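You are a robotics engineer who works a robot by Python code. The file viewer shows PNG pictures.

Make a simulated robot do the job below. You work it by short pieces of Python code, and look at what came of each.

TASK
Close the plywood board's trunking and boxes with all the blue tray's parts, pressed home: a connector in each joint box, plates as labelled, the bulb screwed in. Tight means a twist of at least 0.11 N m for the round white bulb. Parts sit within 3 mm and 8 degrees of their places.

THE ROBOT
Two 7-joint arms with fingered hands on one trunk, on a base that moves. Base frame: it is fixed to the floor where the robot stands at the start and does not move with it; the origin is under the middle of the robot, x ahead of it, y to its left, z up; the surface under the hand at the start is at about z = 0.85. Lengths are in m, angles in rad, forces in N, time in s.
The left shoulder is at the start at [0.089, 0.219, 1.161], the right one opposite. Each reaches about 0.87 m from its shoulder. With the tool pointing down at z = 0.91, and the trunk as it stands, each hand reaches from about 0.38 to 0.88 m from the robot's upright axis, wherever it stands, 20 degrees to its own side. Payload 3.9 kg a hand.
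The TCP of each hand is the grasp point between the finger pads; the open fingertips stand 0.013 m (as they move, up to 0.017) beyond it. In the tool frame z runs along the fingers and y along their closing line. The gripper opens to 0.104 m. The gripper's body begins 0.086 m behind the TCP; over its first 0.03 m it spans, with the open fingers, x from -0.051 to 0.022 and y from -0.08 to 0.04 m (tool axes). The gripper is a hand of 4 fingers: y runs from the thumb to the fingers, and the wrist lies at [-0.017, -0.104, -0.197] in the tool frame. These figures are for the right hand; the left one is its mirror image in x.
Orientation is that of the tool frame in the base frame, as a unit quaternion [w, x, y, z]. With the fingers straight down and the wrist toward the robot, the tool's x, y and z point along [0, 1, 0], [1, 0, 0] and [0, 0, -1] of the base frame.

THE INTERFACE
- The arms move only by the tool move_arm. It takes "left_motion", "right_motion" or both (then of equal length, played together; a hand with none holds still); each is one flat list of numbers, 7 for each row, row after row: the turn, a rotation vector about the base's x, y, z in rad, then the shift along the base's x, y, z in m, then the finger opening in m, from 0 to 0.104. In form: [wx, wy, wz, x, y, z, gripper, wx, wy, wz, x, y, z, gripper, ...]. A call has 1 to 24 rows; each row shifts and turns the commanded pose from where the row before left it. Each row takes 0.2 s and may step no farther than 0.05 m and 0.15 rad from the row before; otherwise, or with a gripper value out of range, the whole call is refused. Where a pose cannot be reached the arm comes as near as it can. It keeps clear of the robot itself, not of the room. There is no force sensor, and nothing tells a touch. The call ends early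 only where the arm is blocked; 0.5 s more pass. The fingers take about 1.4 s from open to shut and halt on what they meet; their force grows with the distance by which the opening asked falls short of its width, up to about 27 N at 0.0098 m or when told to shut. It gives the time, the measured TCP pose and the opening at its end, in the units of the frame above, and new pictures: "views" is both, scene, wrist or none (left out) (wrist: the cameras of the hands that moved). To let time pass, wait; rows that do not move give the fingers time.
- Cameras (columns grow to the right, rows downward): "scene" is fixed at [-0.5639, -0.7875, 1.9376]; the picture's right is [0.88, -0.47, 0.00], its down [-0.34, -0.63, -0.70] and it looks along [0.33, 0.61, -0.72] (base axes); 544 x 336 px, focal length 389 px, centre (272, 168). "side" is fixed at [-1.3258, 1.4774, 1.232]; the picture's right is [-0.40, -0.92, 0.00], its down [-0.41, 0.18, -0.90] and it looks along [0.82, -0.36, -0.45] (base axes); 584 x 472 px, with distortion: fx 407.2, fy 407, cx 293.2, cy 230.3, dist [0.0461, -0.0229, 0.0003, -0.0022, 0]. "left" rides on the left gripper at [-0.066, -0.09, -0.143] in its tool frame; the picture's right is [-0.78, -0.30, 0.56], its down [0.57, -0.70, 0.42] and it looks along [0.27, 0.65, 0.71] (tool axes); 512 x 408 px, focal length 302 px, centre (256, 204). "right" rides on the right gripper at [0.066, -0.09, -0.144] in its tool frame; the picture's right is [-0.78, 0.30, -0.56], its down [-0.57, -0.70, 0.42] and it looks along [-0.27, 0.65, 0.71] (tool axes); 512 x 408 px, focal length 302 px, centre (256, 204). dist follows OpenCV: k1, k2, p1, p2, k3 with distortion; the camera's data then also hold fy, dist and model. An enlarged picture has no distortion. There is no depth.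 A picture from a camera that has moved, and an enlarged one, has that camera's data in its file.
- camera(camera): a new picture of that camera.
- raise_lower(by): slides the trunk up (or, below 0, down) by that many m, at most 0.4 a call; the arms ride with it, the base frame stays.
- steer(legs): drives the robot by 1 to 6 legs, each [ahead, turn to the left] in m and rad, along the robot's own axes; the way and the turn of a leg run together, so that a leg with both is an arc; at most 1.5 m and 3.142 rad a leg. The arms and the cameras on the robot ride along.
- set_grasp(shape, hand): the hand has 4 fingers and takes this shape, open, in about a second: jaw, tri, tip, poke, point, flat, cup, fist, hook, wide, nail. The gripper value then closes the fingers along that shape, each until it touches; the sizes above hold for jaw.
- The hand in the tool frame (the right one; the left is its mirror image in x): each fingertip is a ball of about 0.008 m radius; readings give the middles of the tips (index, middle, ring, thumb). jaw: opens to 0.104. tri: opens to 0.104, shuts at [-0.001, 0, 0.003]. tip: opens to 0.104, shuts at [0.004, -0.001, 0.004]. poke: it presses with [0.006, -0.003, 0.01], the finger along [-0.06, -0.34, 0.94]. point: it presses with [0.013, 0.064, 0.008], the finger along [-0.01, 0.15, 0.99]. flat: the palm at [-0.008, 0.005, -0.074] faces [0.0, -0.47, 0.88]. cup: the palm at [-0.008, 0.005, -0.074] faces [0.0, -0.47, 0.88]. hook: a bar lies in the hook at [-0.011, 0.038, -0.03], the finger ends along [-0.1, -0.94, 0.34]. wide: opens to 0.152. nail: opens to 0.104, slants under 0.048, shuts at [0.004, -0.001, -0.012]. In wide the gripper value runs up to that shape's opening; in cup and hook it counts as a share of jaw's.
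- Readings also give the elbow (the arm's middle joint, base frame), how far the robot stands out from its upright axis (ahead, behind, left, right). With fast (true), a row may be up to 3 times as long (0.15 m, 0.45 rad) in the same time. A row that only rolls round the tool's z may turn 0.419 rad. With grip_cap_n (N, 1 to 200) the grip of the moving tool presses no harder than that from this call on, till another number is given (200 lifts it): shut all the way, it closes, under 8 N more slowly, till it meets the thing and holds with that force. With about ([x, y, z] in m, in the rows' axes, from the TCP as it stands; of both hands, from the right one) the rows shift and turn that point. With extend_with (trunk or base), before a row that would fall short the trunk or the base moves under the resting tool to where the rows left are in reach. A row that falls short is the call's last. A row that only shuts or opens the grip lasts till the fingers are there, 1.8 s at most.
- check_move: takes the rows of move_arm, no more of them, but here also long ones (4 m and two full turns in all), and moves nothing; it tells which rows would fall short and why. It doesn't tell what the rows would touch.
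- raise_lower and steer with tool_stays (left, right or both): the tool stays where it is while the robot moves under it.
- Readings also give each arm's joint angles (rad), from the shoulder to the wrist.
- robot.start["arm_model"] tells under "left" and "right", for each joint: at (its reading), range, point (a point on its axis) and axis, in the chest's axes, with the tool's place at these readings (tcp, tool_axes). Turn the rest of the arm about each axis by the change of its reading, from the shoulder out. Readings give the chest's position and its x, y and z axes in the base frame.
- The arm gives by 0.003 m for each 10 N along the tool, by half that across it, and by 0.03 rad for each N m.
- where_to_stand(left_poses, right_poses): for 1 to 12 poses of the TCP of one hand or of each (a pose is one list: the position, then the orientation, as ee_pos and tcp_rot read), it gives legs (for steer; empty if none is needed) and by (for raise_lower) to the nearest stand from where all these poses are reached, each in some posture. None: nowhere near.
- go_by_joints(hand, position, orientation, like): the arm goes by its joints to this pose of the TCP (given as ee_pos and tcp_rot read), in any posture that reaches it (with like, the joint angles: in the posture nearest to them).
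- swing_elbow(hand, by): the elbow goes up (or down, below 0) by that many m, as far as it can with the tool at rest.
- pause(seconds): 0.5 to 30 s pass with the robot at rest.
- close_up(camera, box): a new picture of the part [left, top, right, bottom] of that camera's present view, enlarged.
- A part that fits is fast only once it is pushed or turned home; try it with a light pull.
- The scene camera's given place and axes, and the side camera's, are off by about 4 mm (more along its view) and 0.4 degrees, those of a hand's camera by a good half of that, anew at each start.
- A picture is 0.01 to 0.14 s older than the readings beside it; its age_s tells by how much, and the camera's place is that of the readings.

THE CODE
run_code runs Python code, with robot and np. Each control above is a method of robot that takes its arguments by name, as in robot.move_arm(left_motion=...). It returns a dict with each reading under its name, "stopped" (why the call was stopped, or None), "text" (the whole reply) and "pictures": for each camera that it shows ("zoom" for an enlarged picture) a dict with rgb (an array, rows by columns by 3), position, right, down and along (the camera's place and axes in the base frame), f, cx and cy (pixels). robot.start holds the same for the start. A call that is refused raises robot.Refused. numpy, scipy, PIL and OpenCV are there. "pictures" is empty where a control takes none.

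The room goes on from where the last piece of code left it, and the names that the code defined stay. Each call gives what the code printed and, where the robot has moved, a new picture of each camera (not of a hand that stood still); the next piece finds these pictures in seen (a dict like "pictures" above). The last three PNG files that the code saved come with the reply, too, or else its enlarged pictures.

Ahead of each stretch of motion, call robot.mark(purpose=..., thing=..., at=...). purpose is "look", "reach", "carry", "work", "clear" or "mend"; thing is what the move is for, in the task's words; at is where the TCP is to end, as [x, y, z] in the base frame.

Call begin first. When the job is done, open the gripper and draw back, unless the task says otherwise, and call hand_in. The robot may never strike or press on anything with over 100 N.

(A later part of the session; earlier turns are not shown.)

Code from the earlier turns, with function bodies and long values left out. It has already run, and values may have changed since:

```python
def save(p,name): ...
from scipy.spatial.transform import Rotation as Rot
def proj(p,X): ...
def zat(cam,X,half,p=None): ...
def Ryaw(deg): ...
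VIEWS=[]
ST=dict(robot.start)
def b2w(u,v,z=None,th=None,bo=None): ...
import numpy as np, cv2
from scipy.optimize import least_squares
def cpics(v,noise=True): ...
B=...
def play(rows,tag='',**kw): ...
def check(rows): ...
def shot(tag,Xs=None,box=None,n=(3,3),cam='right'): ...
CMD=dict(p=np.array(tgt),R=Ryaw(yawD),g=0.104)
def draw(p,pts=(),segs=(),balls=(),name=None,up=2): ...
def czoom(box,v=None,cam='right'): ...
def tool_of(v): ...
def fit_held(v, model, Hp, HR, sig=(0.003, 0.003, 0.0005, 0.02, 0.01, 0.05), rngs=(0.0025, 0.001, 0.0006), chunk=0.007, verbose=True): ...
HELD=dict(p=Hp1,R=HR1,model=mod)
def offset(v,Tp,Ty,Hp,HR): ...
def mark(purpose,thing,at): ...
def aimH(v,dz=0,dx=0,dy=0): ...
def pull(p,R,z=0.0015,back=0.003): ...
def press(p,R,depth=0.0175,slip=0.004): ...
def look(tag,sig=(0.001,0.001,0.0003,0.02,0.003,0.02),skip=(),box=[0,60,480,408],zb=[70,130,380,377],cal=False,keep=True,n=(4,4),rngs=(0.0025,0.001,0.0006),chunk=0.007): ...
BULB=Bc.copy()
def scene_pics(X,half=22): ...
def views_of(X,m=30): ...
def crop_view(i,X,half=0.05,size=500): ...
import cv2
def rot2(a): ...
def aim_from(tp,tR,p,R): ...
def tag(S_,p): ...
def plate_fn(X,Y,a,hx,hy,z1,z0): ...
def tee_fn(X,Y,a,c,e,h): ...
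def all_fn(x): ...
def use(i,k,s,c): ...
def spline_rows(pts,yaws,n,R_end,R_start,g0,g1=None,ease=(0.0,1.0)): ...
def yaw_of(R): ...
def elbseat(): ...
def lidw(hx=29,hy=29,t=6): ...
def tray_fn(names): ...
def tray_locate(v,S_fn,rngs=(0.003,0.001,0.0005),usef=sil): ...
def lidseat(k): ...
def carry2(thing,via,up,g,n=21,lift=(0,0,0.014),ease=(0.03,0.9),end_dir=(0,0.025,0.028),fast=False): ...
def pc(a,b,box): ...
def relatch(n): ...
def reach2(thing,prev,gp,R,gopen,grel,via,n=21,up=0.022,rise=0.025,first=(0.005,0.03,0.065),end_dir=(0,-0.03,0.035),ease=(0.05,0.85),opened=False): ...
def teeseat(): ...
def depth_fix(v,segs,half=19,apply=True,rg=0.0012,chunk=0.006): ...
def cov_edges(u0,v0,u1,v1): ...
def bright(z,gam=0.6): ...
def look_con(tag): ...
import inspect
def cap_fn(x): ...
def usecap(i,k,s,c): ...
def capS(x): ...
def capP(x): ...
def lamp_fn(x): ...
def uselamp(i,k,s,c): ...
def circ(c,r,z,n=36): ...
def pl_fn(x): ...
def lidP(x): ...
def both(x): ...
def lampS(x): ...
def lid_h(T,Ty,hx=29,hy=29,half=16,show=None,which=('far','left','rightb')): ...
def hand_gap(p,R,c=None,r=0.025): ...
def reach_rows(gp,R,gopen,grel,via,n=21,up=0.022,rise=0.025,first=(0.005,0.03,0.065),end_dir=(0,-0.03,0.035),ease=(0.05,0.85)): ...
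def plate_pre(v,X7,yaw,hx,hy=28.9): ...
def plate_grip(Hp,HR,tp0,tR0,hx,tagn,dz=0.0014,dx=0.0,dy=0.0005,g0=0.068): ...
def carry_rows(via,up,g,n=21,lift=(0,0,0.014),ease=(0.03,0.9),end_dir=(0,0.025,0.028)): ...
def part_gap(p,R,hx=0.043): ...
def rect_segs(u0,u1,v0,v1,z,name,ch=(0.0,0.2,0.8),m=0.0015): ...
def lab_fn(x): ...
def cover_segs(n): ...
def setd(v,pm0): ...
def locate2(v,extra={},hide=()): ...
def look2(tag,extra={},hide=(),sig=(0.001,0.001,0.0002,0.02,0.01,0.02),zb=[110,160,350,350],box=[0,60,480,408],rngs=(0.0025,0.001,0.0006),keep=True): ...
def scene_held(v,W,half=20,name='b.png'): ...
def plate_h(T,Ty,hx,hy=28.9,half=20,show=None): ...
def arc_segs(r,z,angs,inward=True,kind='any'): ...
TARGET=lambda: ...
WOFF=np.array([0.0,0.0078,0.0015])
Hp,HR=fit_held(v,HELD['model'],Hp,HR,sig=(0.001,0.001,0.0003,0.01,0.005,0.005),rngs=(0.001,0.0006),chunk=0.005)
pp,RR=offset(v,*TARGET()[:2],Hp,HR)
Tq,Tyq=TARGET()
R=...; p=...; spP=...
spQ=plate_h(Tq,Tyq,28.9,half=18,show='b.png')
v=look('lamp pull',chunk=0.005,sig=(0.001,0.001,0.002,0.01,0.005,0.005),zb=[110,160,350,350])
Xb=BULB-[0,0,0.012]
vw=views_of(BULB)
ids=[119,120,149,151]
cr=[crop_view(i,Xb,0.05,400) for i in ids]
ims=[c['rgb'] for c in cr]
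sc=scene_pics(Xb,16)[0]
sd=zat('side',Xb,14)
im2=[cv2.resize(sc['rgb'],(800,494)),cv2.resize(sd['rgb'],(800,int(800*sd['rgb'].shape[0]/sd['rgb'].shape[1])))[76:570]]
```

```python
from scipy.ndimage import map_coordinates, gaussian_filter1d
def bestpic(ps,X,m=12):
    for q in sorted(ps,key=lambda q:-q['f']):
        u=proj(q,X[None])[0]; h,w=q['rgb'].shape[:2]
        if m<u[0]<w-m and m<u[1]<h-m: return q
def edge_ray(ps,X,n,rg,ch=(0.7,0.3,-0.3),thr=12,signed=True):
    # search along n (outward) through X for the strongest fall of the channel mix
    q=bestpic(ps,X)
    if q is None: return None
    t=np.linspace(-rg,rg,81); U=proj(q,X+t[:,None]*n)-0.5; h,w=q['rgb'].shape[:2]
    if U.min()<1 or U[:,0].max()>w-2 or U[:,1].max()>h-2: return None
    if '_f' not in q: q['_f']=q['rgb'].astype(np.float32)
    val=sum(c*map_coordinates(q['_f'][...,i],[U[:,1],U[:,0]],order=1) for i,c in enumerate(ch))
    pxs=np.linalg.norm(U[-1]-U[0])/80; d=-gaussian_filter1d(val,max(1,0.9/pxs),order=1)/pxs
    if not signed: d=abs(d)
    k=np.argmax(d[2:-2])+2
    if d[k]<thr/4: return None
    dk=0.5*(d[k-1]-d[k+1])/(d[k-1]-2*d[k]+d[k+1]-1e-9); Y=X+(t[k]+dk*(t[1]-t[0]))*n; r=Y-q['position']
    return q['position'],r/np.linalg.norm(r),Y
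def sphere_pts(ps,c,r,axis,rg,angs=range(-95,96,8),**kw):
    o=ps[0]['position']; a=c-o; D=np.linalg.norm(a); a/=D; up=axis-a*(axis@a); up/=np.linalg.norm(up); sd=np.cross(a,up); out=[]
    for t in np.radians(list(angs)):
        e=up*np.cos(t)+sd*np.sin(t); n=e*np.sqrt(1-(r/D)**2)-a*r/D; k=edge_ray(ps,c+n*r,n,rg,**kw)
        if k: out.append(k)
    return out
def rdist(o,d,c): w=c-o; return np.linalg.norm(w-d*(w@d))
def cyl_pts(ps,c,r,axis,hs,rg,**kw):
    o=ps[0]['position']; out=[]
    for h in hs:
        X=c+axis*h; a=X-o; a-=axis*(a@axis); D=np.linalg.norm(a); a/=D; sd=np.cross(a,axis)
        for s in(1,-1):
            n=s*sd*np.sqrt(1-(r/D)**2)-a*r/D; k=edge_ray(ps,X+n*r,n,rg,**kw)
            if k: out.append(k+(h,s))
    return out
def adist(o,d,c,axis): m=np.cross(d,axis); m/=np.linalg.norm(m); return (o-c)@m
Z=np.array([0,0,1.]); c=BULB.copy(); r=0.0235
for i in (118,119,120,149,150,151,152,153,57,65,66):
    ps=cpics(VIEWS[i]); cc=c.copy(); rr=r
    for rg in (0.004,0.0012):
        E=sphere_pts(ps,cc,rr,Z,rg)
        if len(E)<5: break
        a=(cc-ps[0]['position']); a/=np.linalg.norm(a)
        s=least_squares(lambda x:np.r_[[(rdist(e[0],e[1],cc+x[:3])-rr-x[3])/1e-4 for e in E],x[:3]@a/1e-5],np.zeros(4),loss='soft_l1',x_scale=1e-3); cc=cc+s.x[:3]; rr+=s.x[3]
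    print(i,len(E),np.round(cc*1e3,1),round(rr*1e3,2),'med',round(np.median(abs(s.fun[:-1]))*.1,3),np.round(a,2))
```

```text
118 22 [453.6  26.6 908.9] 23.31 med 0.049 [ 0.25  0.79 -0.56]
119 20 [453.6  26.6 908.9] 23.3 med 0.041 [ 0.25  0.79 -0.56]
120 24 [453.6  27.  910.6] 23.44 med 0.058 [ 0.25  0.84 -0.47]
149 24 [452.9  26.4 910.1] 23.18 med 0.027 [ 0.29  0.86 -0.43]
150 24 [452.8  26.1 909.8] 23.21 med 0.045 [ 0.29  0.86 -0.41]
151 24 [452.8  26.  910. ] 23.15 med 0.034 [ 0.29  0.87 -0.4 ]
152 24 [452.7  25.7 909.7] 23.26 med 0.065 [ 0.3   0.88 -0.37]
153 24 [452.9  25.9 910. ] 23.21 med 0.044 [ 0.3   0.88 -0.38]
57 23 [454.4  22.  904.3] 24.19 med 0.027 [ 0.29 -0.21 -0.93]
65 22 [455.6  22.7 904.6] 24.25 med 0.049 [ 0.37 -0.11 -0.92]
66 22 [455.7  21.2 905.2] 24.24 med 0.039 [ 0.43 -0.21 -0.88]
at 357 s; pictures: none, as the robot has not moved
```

```python
ids=(118,120,149,151,153,57,65,66); cB=np.array([0.454,0.0235,0.908]); rB=0.0235
for rg in (0.004,0.0012):
    E=[(j,e) for j,i in enumerate(ids) for e in sphere_pts(cpics(VIEWS[i]),cB,rB,Z,rg)]
    def f(x): return np.r_[[(rdist(e[0]+x[4+3*j:7+3*j]*0.0005,e[1],cB+x[:3])-rB-x[3])/1.5e-4 for j,e in E],x[4:]]
    s=least_squares(f,np.zeros(4+3*len(ids)),loss='soft_l1',x_scale=np.r_[[1e-3]*4,[1]*(3*len(ids))]); cB=cB+s.x[:3]; rB+=s.x[3]
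print(np.round(cB*1e3,2),round(rB*1e3,2),'height over floor',round((cB[2]-B['zf'])*1e3,1),np.round(s.x[4:].reshape(-1,3)*0.5,1).tolist())
def side_ortho(ps,c,half=0.045,res=0.00015,zc=None,grid=0.005):
    o=ps[0]['position']; a=(c-o)*[1,1,0]; a/=np.linalg.norm(a); sd=np.cross(a,Z); N=int(2*half/res)
    uu,vv=np.meshgrid((np.arange(N)+.5)*res-half,half-(np.arange(N)+.5)*res); X=np.r_[c[:2],zc]+uu[...,None]*sd+vv[...,None]*Z; out=np.zeros((N,N,3),np.uint8)
    for p in sorted(ps,key=lambda p:p['f']):
        uv=proj(p,X).astype(np.float32)-0.5; h,w=p['rgb'].shape[:2]; m=(uv[...,0]>=0)&(uv[...,0]<=w-1)&(uv[...,1]>=0)&(uv[...,1]<=h-1)
        im=cv2.remap(np.ascontiguousarray(p['rgb']),uv[...,0],uv[...,1],cv2.INTER_CUBIC,borderMode=cv2.BORDER_REPLICATE); out[m]=im[m]
    o2=out.copy()
    for k in np.arange(-half,half+1e-9,grid):
        j=int(round((k+half)/res)); cv2.line(o2,(j,0),(j,N),(0,255,0),1); cv2.line(o2,(0,j),(N,j),(0,255,0),1)
    out=cv2.addWeighted(out,0.75,o2,0.25,0)
    for k in np.arange(-half,half+1e-9,grid):
        j=int(round((k+half)/res)); cv2.putText(out,'%.0f'%(k*1e3),(j+1,10),0,0.35,(255,0,0),1); cv2.putText(out,'%.0f'%((half-k-half)*1e3+half*1e3),(0,j-2),0,0.35,(255,0,0),1)
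    return out
sdp=zat('side',Xb,14); 
ims=[side_ortho(cpics(VIEWS[i]),cB,zc=B['zf']+0.045) for i in (120,153)]
# side camera: shift it so that the globe's centre agrees
E=sphere_pts([sdp],cB+[0,0,0],rB,Z,0.012,ch=(0.5,0.5,0),signed=False,angs=range(-100,101,10))
ims.append(side_ortho([sdp],cB,zc=B['zf']+0.045))
save(np.concatenate(ims,1),'a.png')
```

```text
[452.31  23.21 911.53] 22.87 height over floor 57.3 [[-0.2, 0.1, 0.2], [-0.1, 0.6, -1.2], [0.3, -0.1, -0.1], [0.3, -0.3, 0.2], [0.3, -0.0, 0.1], [0.1, -0.3, 0.2], [-0.3, -0.3, -0.5], [-0.4, 0.6, 0.3]]
at 357 s; pictures: a.png
```

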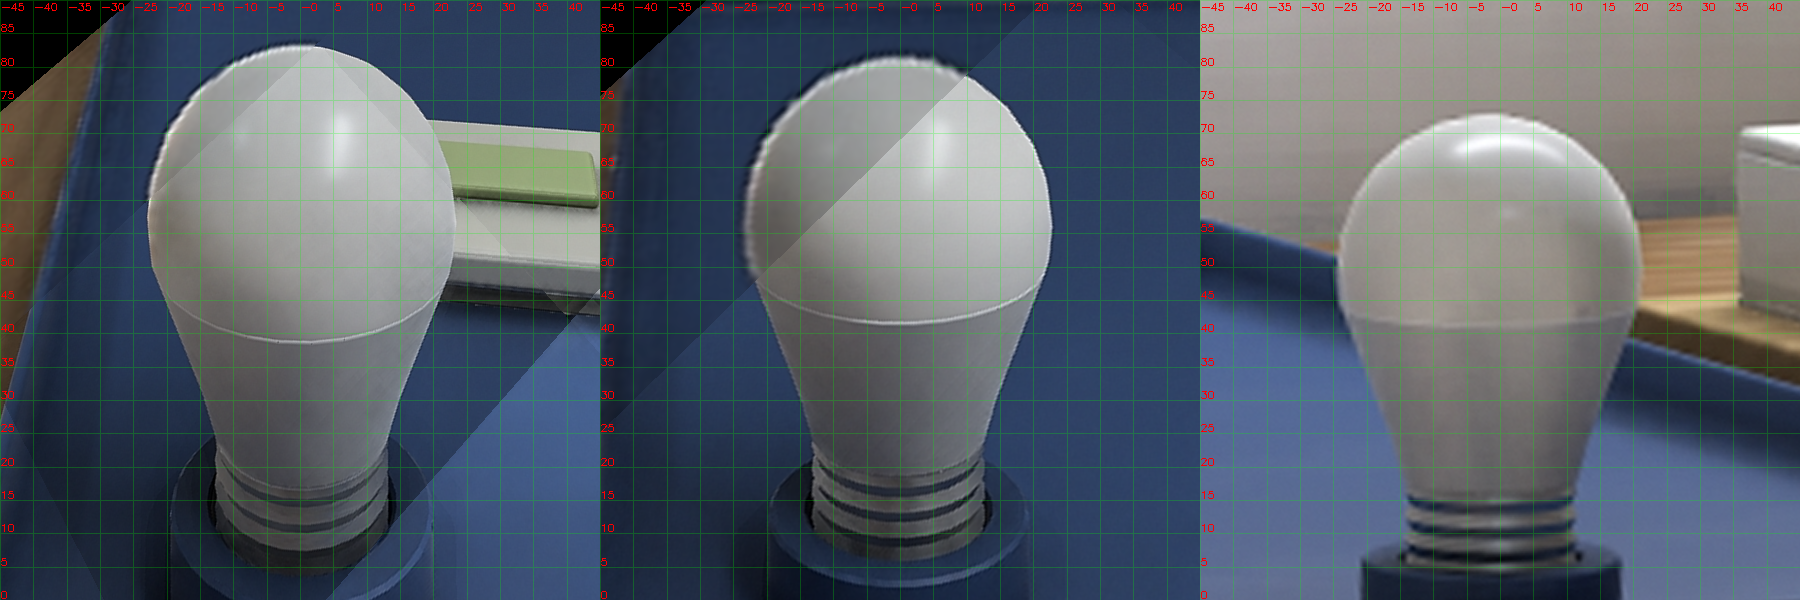

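```python
BULB=cB.copy()
LC=b2w(B['uL'],B['vJ2'],0); print(LC)
def turn_rows(c,z0,y0,y1,g,step=8.0,Hp=np.zeros(3),z1=None):
    n=int(np.ceil(abs(y1-y0)/step)); out=[]
    for k in range(1,n+1):
        y=y0+(y1-y0)*k/n; R=Ryaw(y); z=z0 if z1 is None else z0+(z1-z0)*k/n; out.append((np.r_[c[:2],z]-R@Hp,R,g))
    return out
pL=np.r_[LC[:2],0.968]-WOFF
for ys in ([-13,40,77,100],[-13,40,77,115],[-13,-50,-90,-110],[-13,40,90,40,-13,-60,-100],[-13,-50,-90,-125]):
    t=check([(pL,Ryaw(y),0.05) for y in ys]); print(ys,t[:600]); print()
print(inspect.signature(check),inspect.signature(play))
```

```text
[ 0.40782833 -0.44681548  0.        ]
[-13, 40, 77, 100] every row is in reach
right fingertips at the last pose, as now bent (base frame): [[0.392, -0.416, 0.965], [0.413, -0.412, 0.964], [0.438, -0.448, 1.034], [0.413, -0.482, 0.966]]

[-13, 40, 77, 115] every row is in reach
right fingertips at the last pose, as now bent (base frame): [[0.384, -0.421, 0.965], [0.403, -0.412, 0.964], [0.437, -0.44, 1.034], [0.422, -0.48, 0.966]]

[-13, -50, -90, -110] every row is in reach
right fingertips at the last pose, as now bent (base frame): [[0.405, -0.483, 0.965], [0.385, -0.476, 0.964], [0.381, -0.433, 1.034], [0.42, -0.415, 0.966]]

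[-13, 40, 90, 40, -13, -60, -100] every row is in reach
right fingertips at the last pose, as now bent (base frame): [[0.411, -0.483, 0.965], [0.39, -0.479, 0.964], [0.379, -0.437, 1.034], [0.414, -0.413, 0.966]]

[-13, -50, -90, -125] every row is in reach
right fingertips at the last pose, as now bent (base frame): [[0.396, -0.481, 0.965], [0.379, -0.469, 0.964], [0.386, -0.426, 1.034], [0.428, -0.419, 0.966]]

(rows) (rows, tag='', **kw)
at 357 s; pictures: scene, side
```

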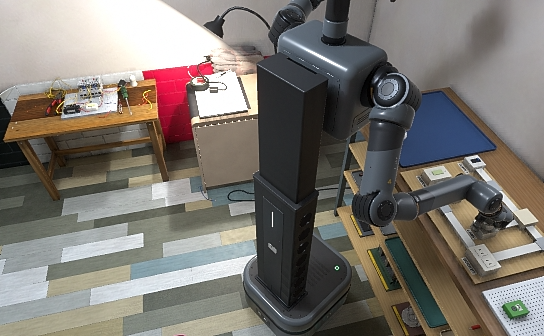

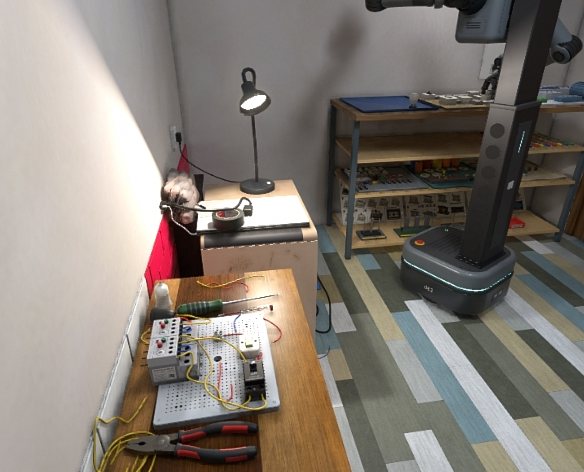

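```python
yaw=80.0; R0=Ryaw(yaw); HB=np.array([-0.0004,0.0003,0.0034])
gp=BULB-R0@HB
WOFF=np.array([-0.0005,0.008,0.0015])
kw=dict(n=19,up=0.036,rise=0.043,first=(0.002,0.012,0.022),end_dir=(0.0,-0.028,0.022),ease=(0.05,0.85))
via=[(0.425,-0.31,0.975),(0.445,-0.13,0.98)]
rows=reach_rows(gp,R0,0.058,0.066,via,**kw); print([np.round(r[0]*1e3).astype(int).tolist() for r in rows[-6:]])
reach2('bulb','lamp-holder plate',gp,R0,0.058,0.066,via,**kw)
v=shot('bulb pre',box=[0,60,440,408],n=(4,4)); vb_pre=v
def globe(v,c0,angs=range(-180,180,6),r=None,rgs=(0.003,0.001),fixz=None,show='a.png',zb=[150,170,350,340],ch=(0.6,0.4,0.0),thr=12):
    ps=cpics(v); c=c0.copy(); r=r or rB; tp,tR=tool_of(v)
    for rg in rgs:
        E=sphere_pts(ps,c,r,Z,rg,angs=angs,ch=ch,thr=thr)
        def f(x): return np.r_[[(rdist(e[0],e[1],c+x)-r)/1e-4 for e in E],(c+x-c0)/0.003,[(c[2]+x[2]-c0[2])/fixz] if fixz else []]
        s=least_squares(f,np.zeros(3),loss='cauchy',x_scale=1e-3); c=c+s.x
    res=s.fun[:len(E)]*0.1; ok=abs(res)<0.2
    print('globe',np.round(c*1e3,2),'in tool',np.round(tR.T@(c-tp)*1e3,2),'n',ok.sum(),'/',len(E),'rms',round(res[ok].std(),3),'tool-cmd',np.round((tp-CMD['p'])*1e3,1))
    if show: draw(czoom(zb,v),pts=[e[2] for e,k in zip(E,ok) if k],name=show)
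    return c,tR.T@(c-tp)
c,Hc=globe(v,BULB)
_=plate_h(Tq,Tyq,28.9,half=18,show='b.png')
```

```text
step 0.0264 turn 0.106
[[448, -89, 979], [450, -63, 977], [452, -36, 975], [452, -10, 971], [452, 12, 957], [452, 15, 949]]
step 0.0264 turn 0.106
open t=358.1 tcp [ 407.6 -448.9  895.4] err mm [-1.   7.5  1.7] mrad [  3.   3. -12.] gap 67.2 cz 1.342 q [-0.76  0.42  0.36  2.08  0.46 -0.83  0.26] 
pre t=362.9 tcp [453.3  22.5 951.4] err mm [0.9 7.5 2. ] mrad [ -6.   5. -10.] gap 58.8 cz 1.342 q [ 0.14  0.75 -0.61  2.16  0.86 -1.12 -0.28] 
[[0.0096, 0.0369, 0.0042], [-0.0114, 0.0367, 0.0037], [-0.03, -0.0076, -0.0534], [-0.0002, -0.0374, 0.0024]]
globe [451.76  23.15 911.15] in tool [-0.35 -0.42 39.37] n 44 / 57 rms 0.063 tool-cmd [-0.8  8.8  1.1]
{'+yt': [0.7, 0.7, -1.4], '-yb': [0.5, 0.5, 0.4, 0.5, 0.6], '+xt': [0.7, 0.7, 3.6], '-xb': []}
at 363 s; pictures: scene, right, side, a.png, b.png
```

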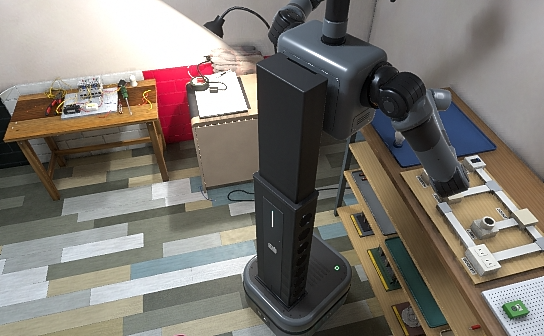

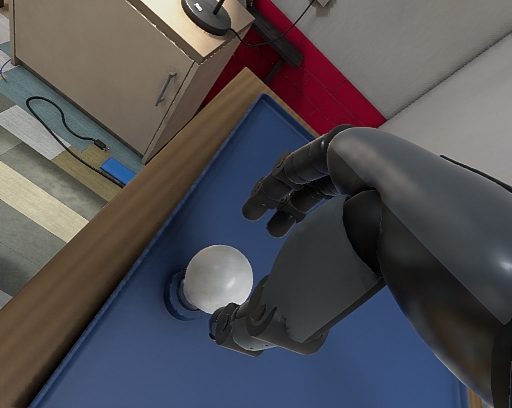

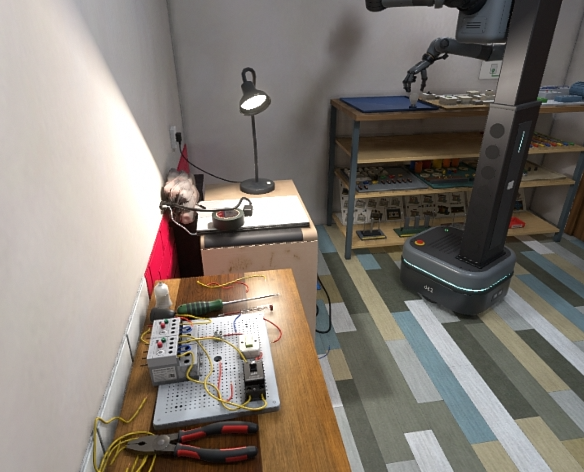

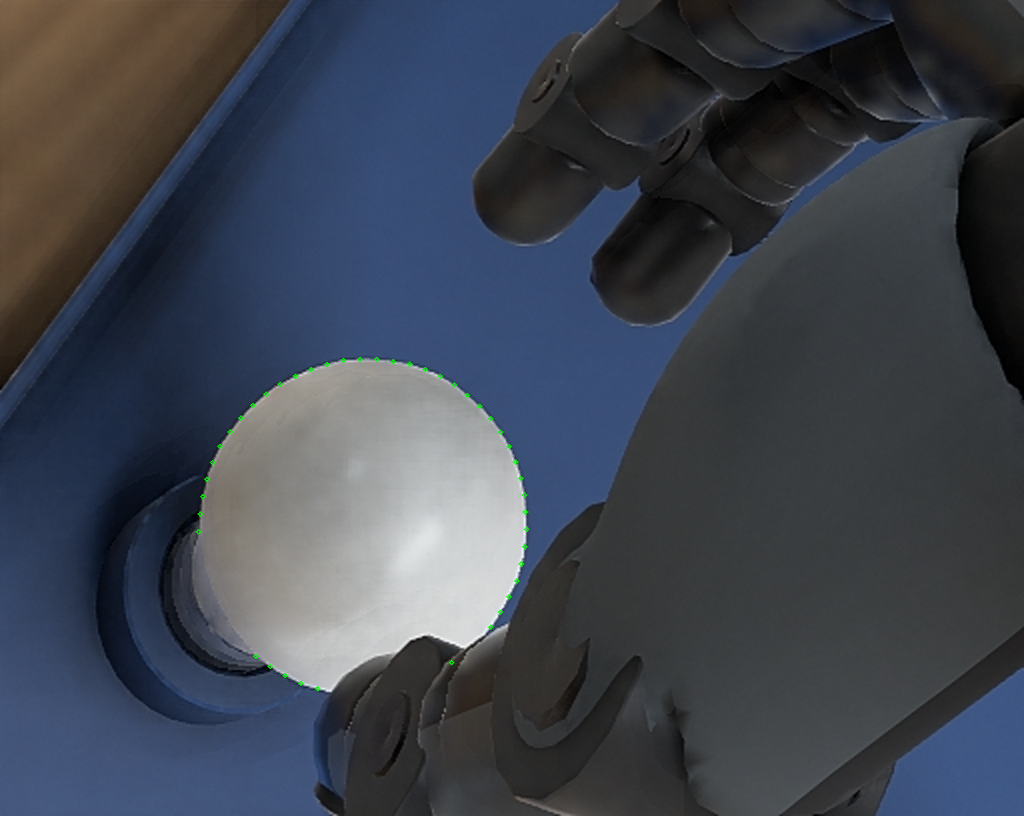

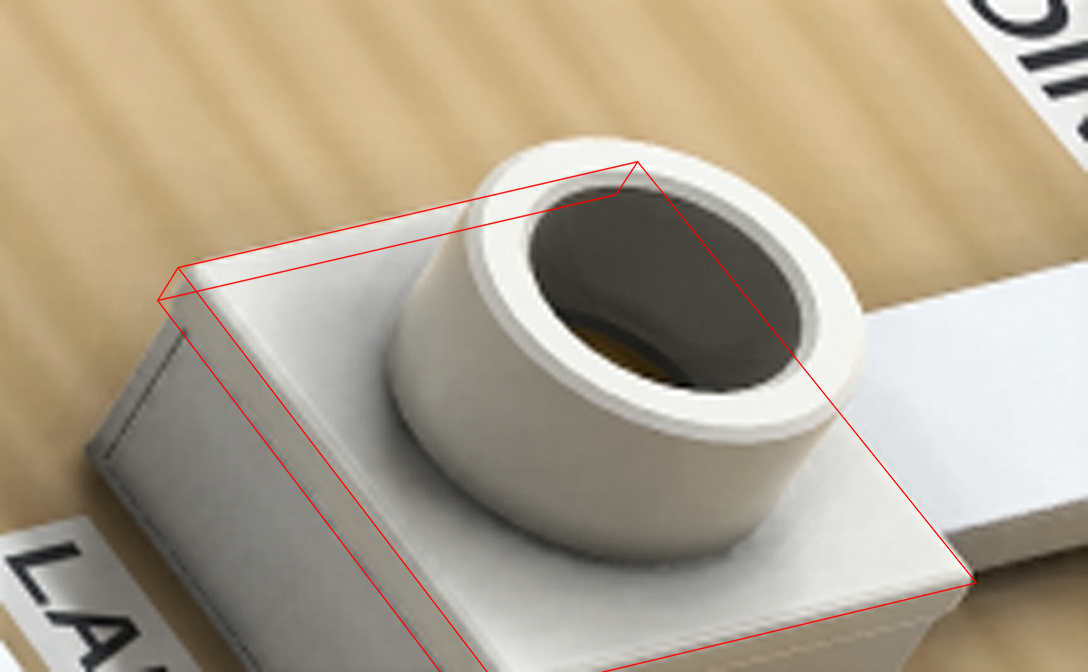

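```python
spL=scene_pics(np.r_[LC[:2],0.925],22)[0]; sdL=zat('side',np.r_[LC[:2],0.93],14)
sdB=zat('side',Xb,14)
tp,tR=tool_of(v); p,R=aim_from(tp,tR,c-R0@HB,R0); p=p+[0,0.0006,0]; print(np.round((p-CMD['p'])*1e3,1))
play([(p+[0,0,z],R,0.058) for z in (0.026,0.014,0.004,0)],'down')
v=shot('bulb down',box=[100,120,400,360],n=(3,3)); c2,Hc=globe(v,c); print(ST['right_fingertips'])
save(cv2.resize(sdL['rgb'],None,fx=1.5,fy=1.5),'b.png')
```

```text
[ -0.3  -0.3 -36. ]
down t=364.2 tcp [451.   21.  914.4] err mm [-1.1  6.3  0.9] mrad [ -2.   2. -10.] gap 58.8 cz 1.340 q [ 0.11  0.72 -0.64  2.08  0.84 -1.05 -0.35] 
globe [453.47  22.61 911.46] in tool [-0.82  0.4   2.18] n 28 / 37 rms 0.066 tool-cmd [0.5 7.6 0.2]
[[0.0096, 0.0369, 0.0042], [-0.0114, 0.0367, 0.0037], [-0.03, -0.0076, -0.0534], [-0.0002, -0.0374, 0.0024]]
at 364 s; pictures: scene, right, side, a.png, b.png
```

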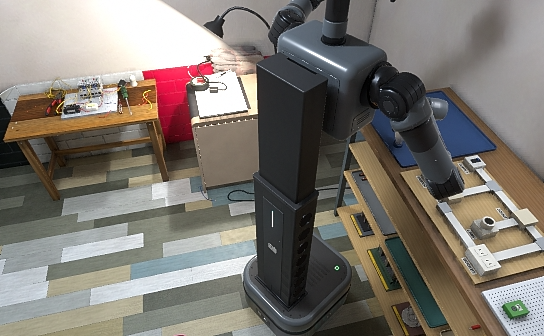

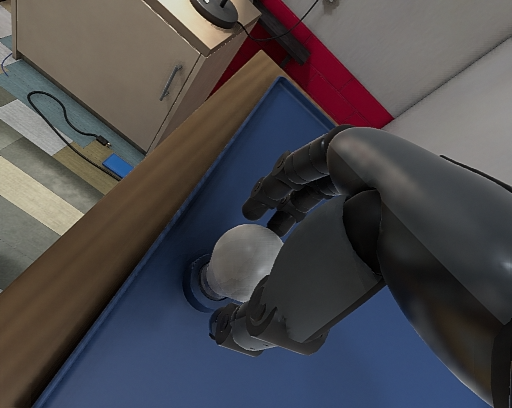

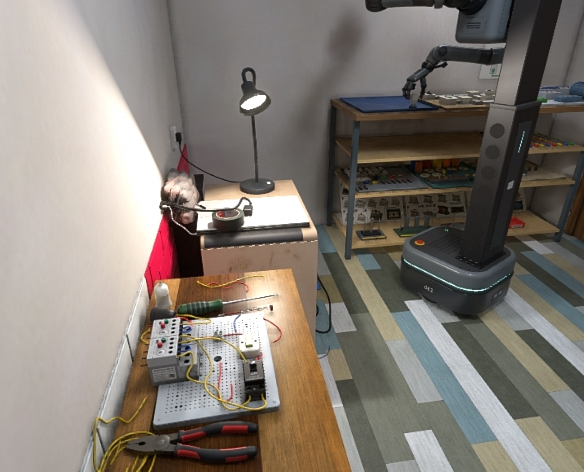

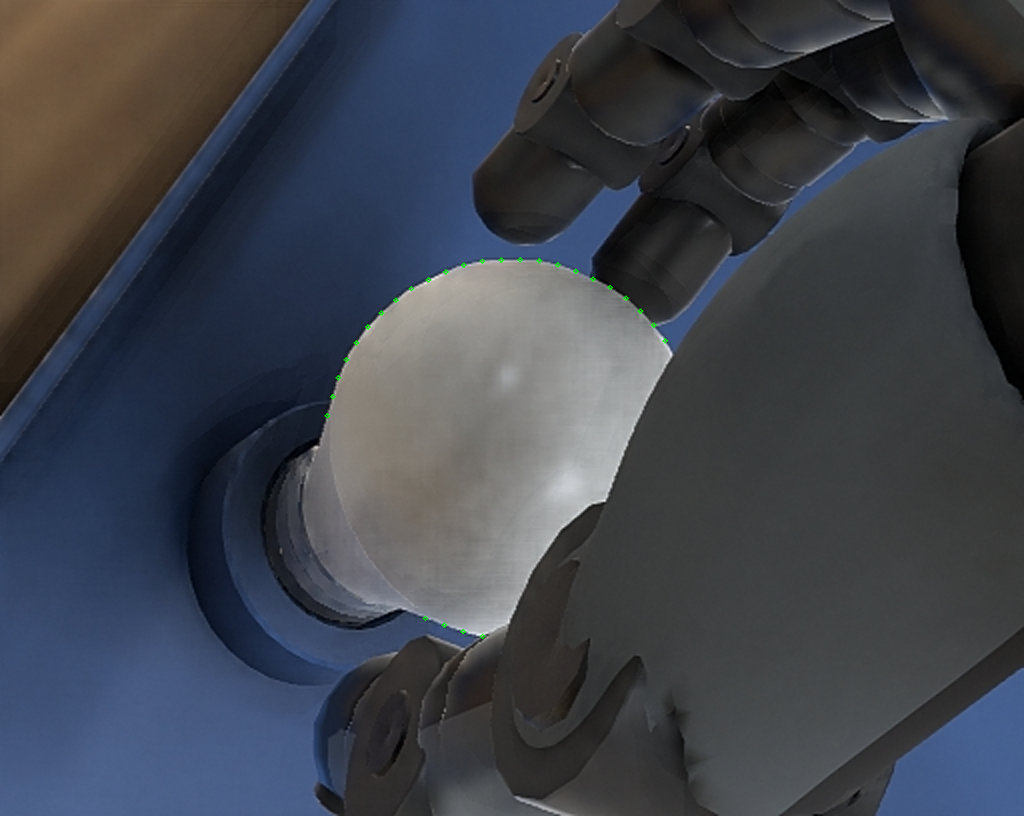

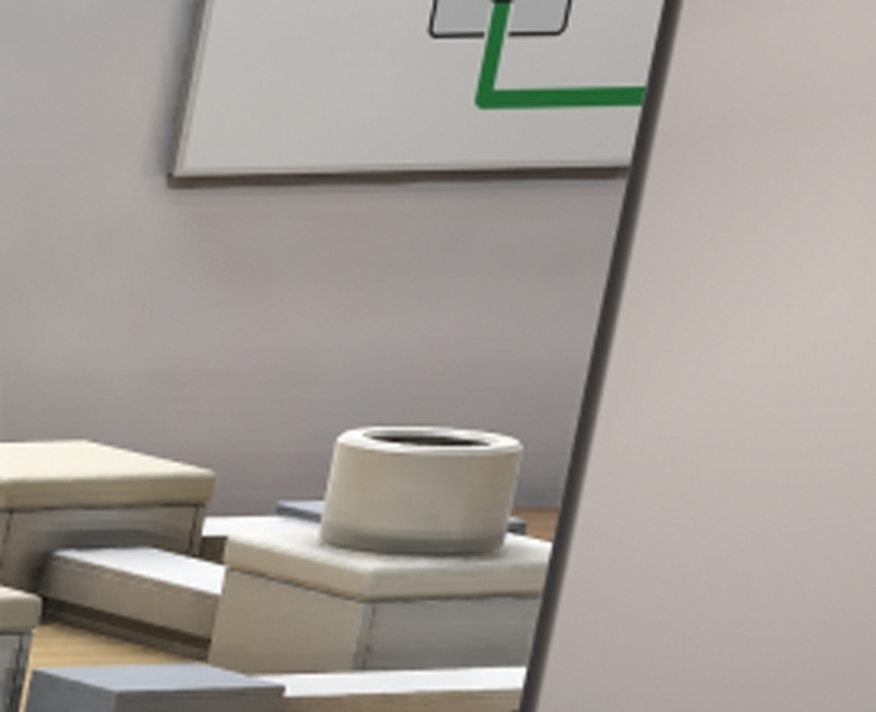

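```python
vb_down=v
play([(p,R,0.030)],'grip',grip_cap_n=10); print(ST['right_fingertips'])
v=shot('bulb grip',box=[100,120,400,360],n=(3,3)); c3,Hc=globe(v,c2)
sdG=zat('side',Xb,14); save(np.concatenate([sdB['rgb'],sdG['rgb']],1),'b.png')
```

```text
grip t=365.5 tcp [451.2  21.3 914.6] err mm [-0.9  6.6  1.1] mrad [  0.   2. -10.] gap 38.1 cz 1.340 q [ 0.11  0.72 -0.64  2.08  0.84 -1.05 -0.35] 
[[0.0092, 0.0272, 0.0039], [-0.0115, 0.0273, 0.0028], [-0.0301, -0.0074, -0.061], [-0.0002, -0.0275, 0.0034]]
globe [452.45  22.8  913.16] in tool [0.34 0.15 0.73] n 24 / 31 rms 0.067 tool-cmd [0.7 7.9 0.4]
at 365 s; pictures: scene, right, side, a.png, b.png
```

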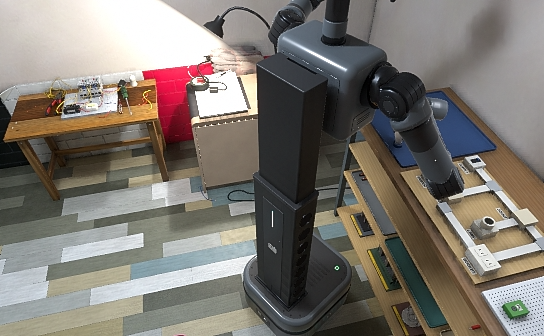

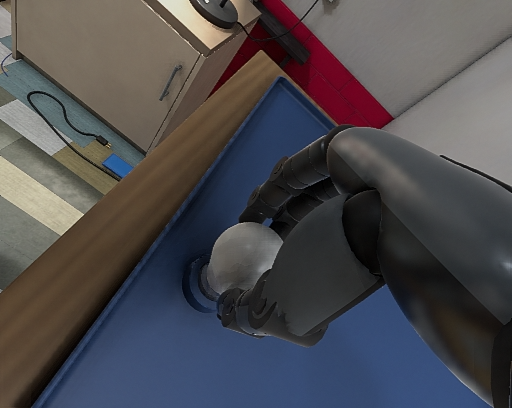

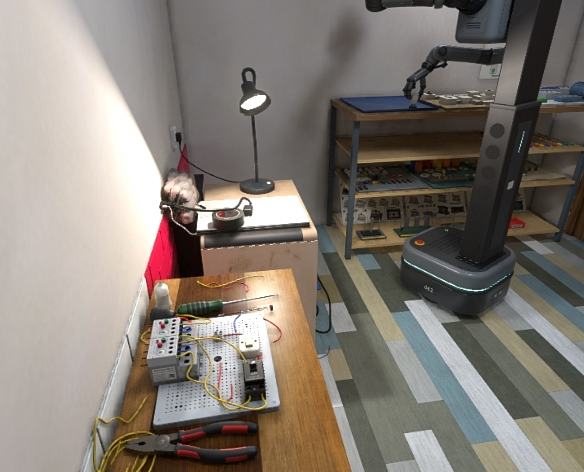

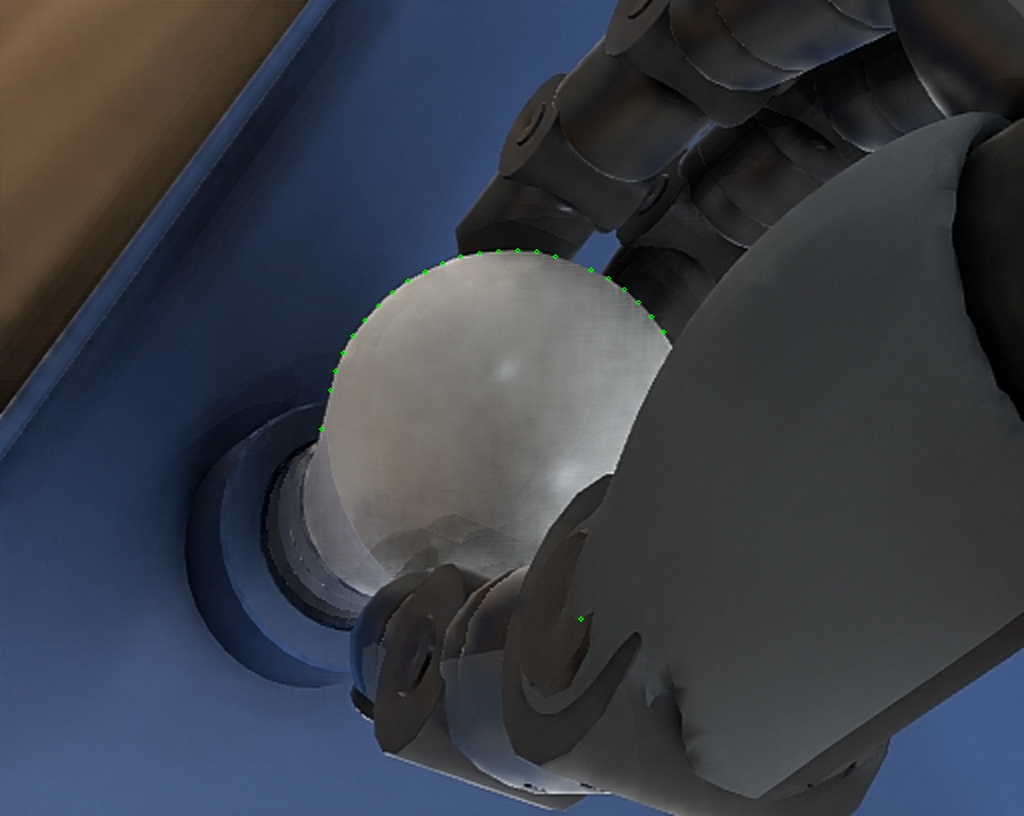

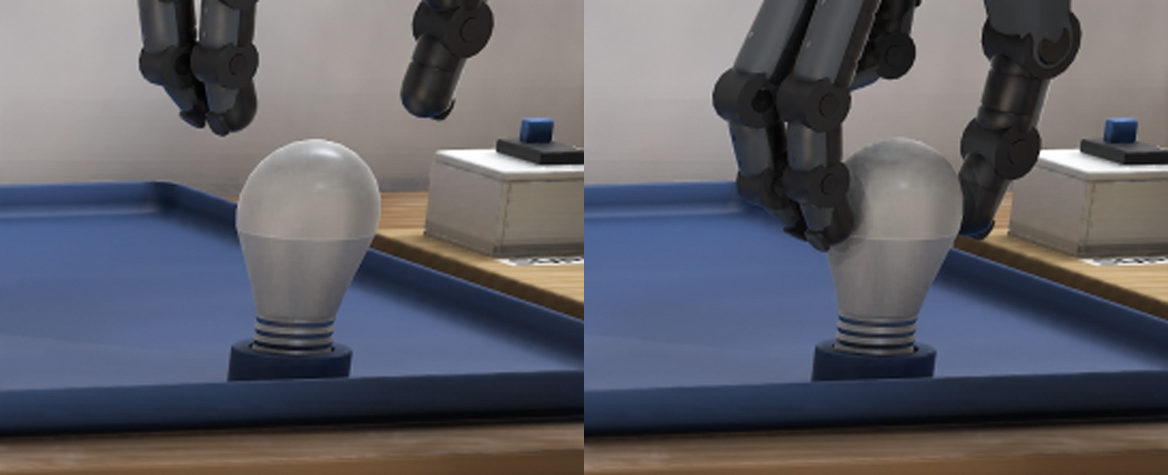

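```python
vb_grip=v; Hc=np.array([-0.3,1.0,1.8])*1e-3; g=CMD['g']
ZH=B['zb']+0.0072+0.0233; print('holder top',ZH)
RH=Ryaw(90); pH=np.r_[LC[:2],ZH+0.0573+0.010]-RH@Hc-np.array([-0.001,0.008,0.001])
a=CMD['p'].copy(); Ra=CMD['R'].copy(); a1=a+[0,0,0.024]
rows=[(a+[0,0,0.004],Ra,g),(a+[0,0,0.012],Ra,g),(a1,Ra,g)]+spline_rows([a1,a+[0,-0.010,0.052],np.array([0.445,-0.07,0.992]),np.array([0.43,-0.25,1.008]),pH+[0.003,0.03,0.018],pH+[0,0.004,0.007]],(yaw_of(Ra),90),19,RH,Ra,g,ease=(0.1,0.9))+[(pH,RH,g)]
print([np.round(r[0]*1e3).astype(int).tolist() for r in rows]); t=check(rows+[(pH-[0,0,0.035],RH,g)]); print(t[:200])
if 'short' not in t:
    mark('carry','bulb',pH-[0,0,0.02]); play(rows,'hover'); print(ST['right_fingertips'])
    v=shot('bulb hover',box=[0,60,480,408],n=(4,4))
    sd=zat('side',np.r_[LC[:2],0.955],16); sp=scene_pics(np.r_[LC[:2],0.94],20)[0]
    save(cv2.resize(sd['rgb'],None,fx=1.5,fy=1.5),'b.png'); save(cv2.resize(sp['rgb'],None,fx=2,fy=2),'c.png'); save(cv2.resize(czoom([130,190,330,350],v)['rgb'],None,fx=2,fy=2),'a.png')
```

```text
holder top 0.9201057547466666
step 0.0262 turn 0.011
[[452, 15, 917], [452, 15, 925], [452, 15, 937], [452, 7, 962], [451, -14, 977], [448, -39, 986], [446, -64, 991], [443, -90, 995], [441, -116, 999], [439, -142, 1002], [437, -168, 1004], [435, -194, 1006], [433, -220, 1007], [430, -246, 1008], [428, -272, 1008], [425, -298, 1008], [423, -324, 1008], [420, -350, 1008], [417, -376, 1007], [414, -402, 1007], [411, -428, 1006], [409, -452, 995], [409, -456, 988]]
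every row is in reach
right fingertips at the last pose, as now bent (base frame): [[0.399, -0.422, 0.951], [0.419, -0.422, 0.952], [0.438, -0.456, 1.016], [0.408, -0.476, 0.952]]
hover t=370.6 tcp [ 408.8 -448.1  990. ] err mm [0.3 7.7 1.8] mrad [ -2.   2. -14.] gap 37.1 cz 1.343 q [-0.6   1.03  0.57  1.74  1.82 -1.59 -1.58] 
[[0.0092, 0.0272, 0.0039], [-0.0108, 0.0264, 0.003], [-0.0299, -0.0047, -0.0651], [-0.0005, -0.0274, 0.004]]
at 371 s; pictures: scene, right, side, b.png, c.png, a.png
```

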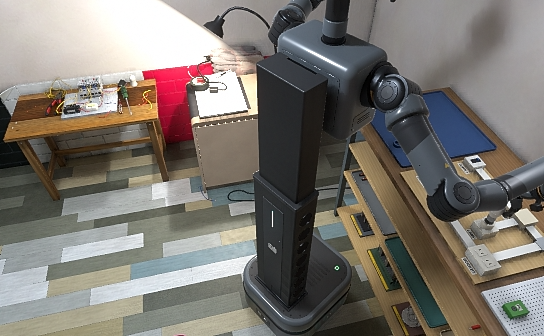

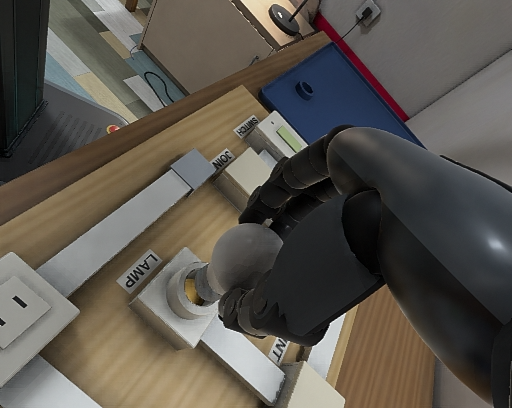

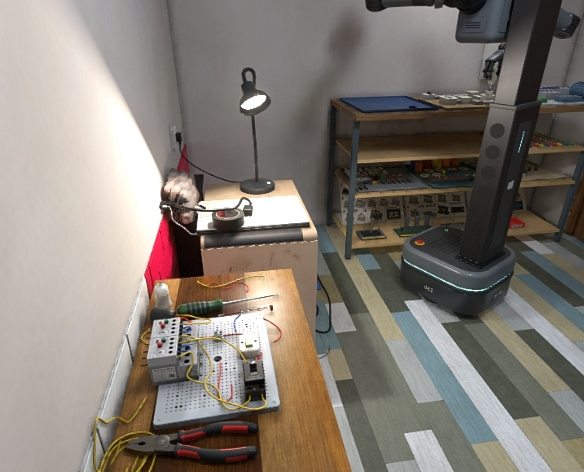

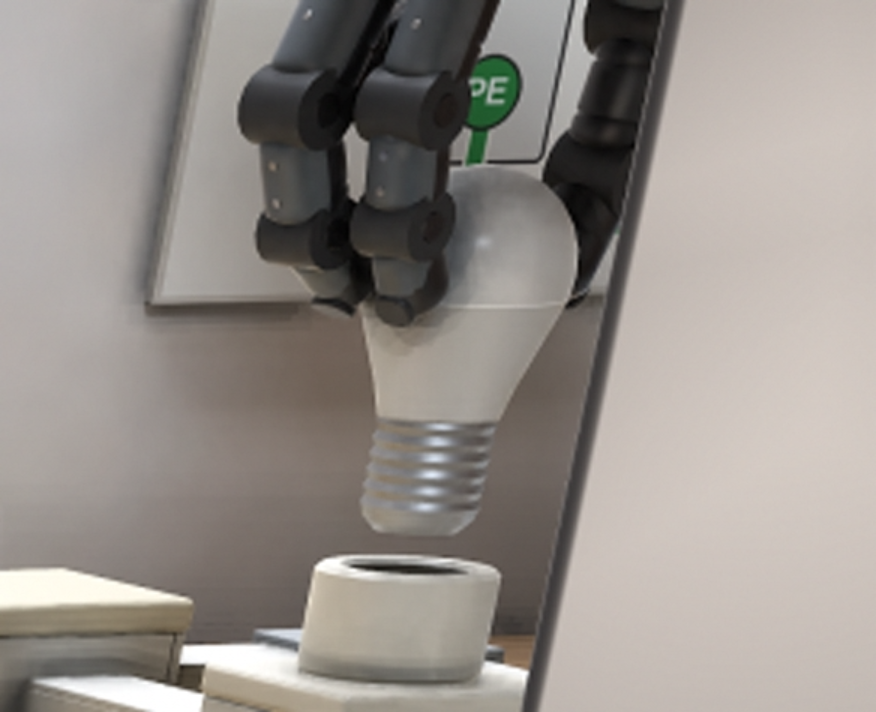

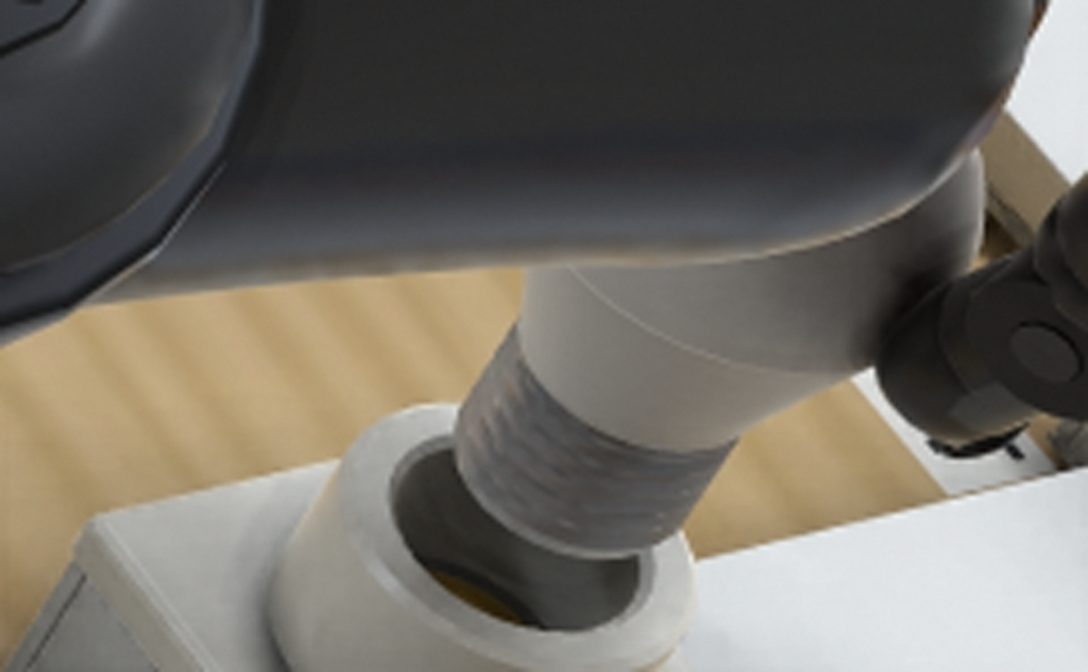

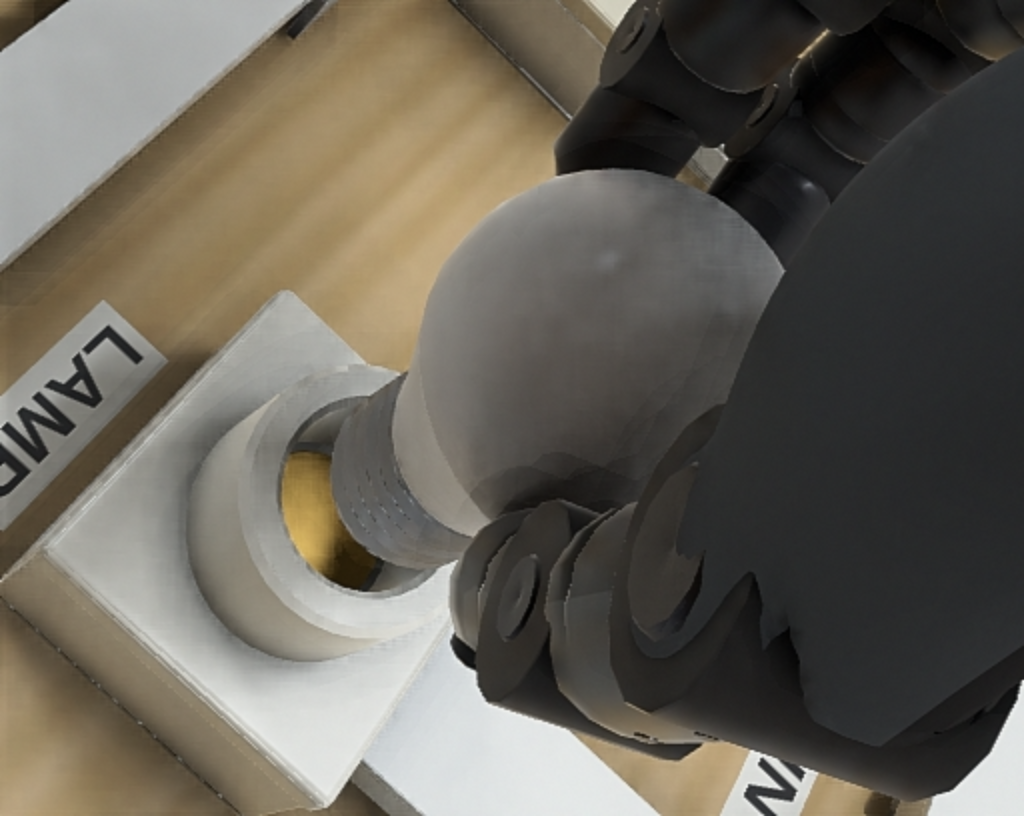

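```python
EXTRA=dict(cover_segs('H'),**cover_segs('C'),**cover_segs('B'))
locate2(v,EXTRA,hide=('sup','j2')); tp,tR=tool_of(v); print('tool-cmd',np.round((tp-CMD['p'])*1e3,1),np.round(Rot.from_matrix(tR@CMD['R'].T).as_rotvec()*1e3,1))
cL=np.r_[LC[:2],ZH]
ims=[side_ortho([sd],cL,zc=ZH+0.03,half=0.05,res=0.00017),side_ortho([sp],cL,zc=ZH+0.03,half=0.05,res=0.00017),side_ortho(cpics(v),cL,zc=ZH+0.03,half=0.05,res=0.00017)]
save(np.concatenate(ims,1),'a.png')
```

```text
located {'sw': 14, 'j1': 12, 'lamp': 10, 'H': 16, 'C': 12, 'B': 5} [-0.3  0.8  0.2 -0.  -0.1  1.1]
tool-cmd [-1.3  8.3  1. ] [  2.4   3.5 -12.6]
at 371 s; pictures: a.png
```

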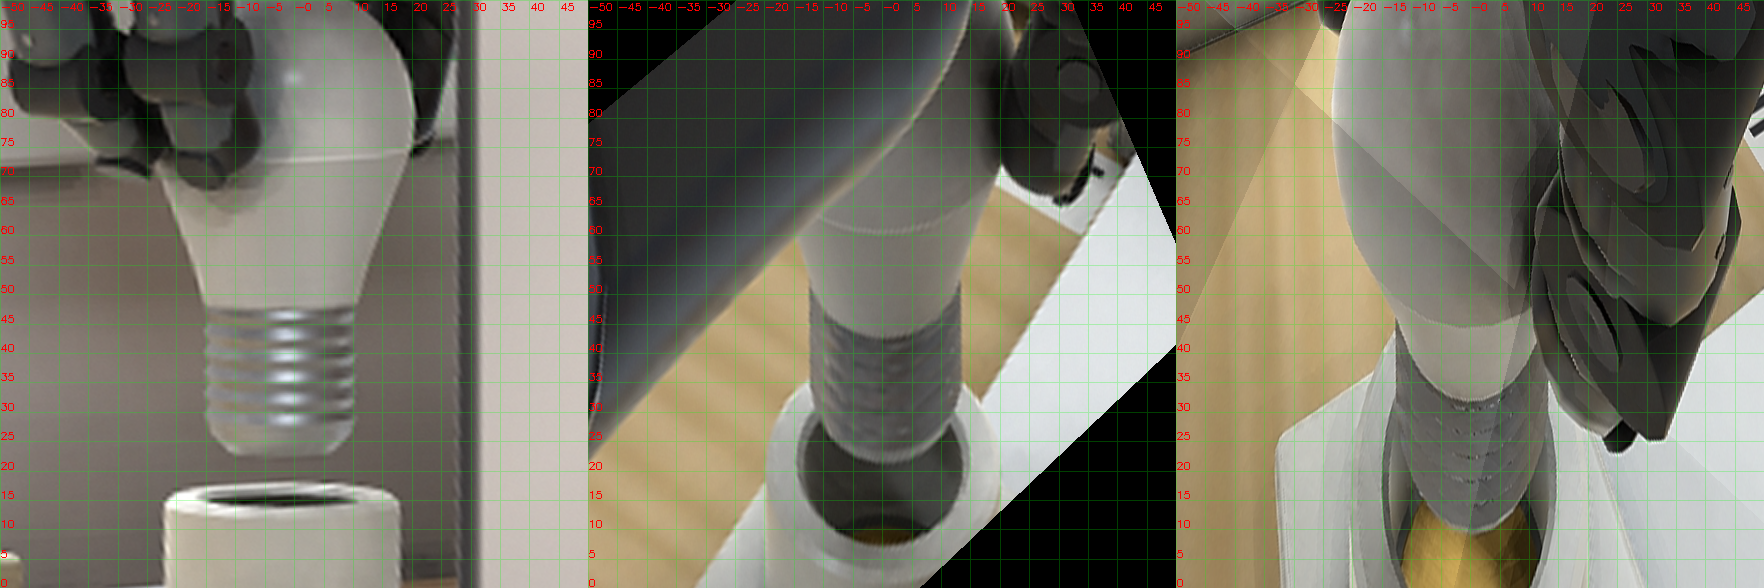

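```python
SIDE0=robot.camera(camera='side')['pictures']['side']
def side_bulb(name='b.png',quiet=False):
    sd=zat('side',np.r_[LC[:2],0.948],14,SIDE0); res=0.0001; half=0.045
    o=sd['position']; a=(cL-o)*[1,1,0]; a/=np.linalg.norm(a); s=np.cross(a,Z); N=int(2*half/res)
    uu,vv=np.meshgrid((np.arange(N)+.5)*res-half,half-(np.arange(N)+.5)*res); X=cL+[0,0,0.025]+(uu[...,None]-0.002)*s+vv[...,None]*Z
    uv=proj(sd,X).astype(np.float32)-0.5; im=cv2.remap(np.ascontiguousarray(sd['rgb']),uv[...,0],uv[...,1],cv2.INTER_CUBIC,borderMode=cv2.BORDER_REPLICATE)
    if name: save(im,name)
    return im
SB={}
SB['hover']=side_bulb(None)
a=CMD['p'].copy(); R=CMD['R'].copy(); off=np.array([0.0001,0.0007,0])
play([(a+off*k+[0,0,z],R,g) for k,z in ((0.5,-0.005),(1,-0.010),(1,-0.015),(1,-0.020))],'in'); print(ST['right_fingertips'])
SB['in']=side_bulb(None); save(np.concatenate([SB['hover'],SB['in']],1),'b.png')
v=shot('bulb in',box=[0,60,480,408],n=(4,4)); locate2(v,EXTRA,hide=('sup','j2')); tp,tR=tool_of(v); print('tool',np.round((tp-cL)*1e3,1),'tool-cmd',np.round((tp-CMD['p'])*1e3,1),np.round(Rot.from_matrix(tR@CMD['R'].T).as_rotvec()*1e3,1))
save(cv2.resize(czoom([130,190,330,350],v)['rgb'],None,fx=2,fy=2),'a.png')
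```

```text
in t=371.7 tcp [ 406.3 -448.8  969.3] err mm [-2.3  6.3  1.1] mrad [ -2.   2. -14.] gap 38.0 cz 1.342 q [-0.58  1.02  0.52  1.72  1.79 -1.57 -1.61] 
[[0.0092, 0.0272, 0.0039], [-0.0108, 0.0264, 0.003], [-0.0299, -0.0047, -0.0651], [0.0001, -0.0277, 0.0026]]
located {'sw': 14, 'j1': 12, 'lamp': 8, 'H': 21, 'C': 12, 'B': 5} [ 0.  -0.3  0.1  0.6 -1.  -0. ]
tool [-1.2 -0.6 49.2] tool-cmd [-2.   7.7  1.1] [  1.6   5.7 -12.7]
at 372 s; pictures: scene, right, side, b.png, a.png
```

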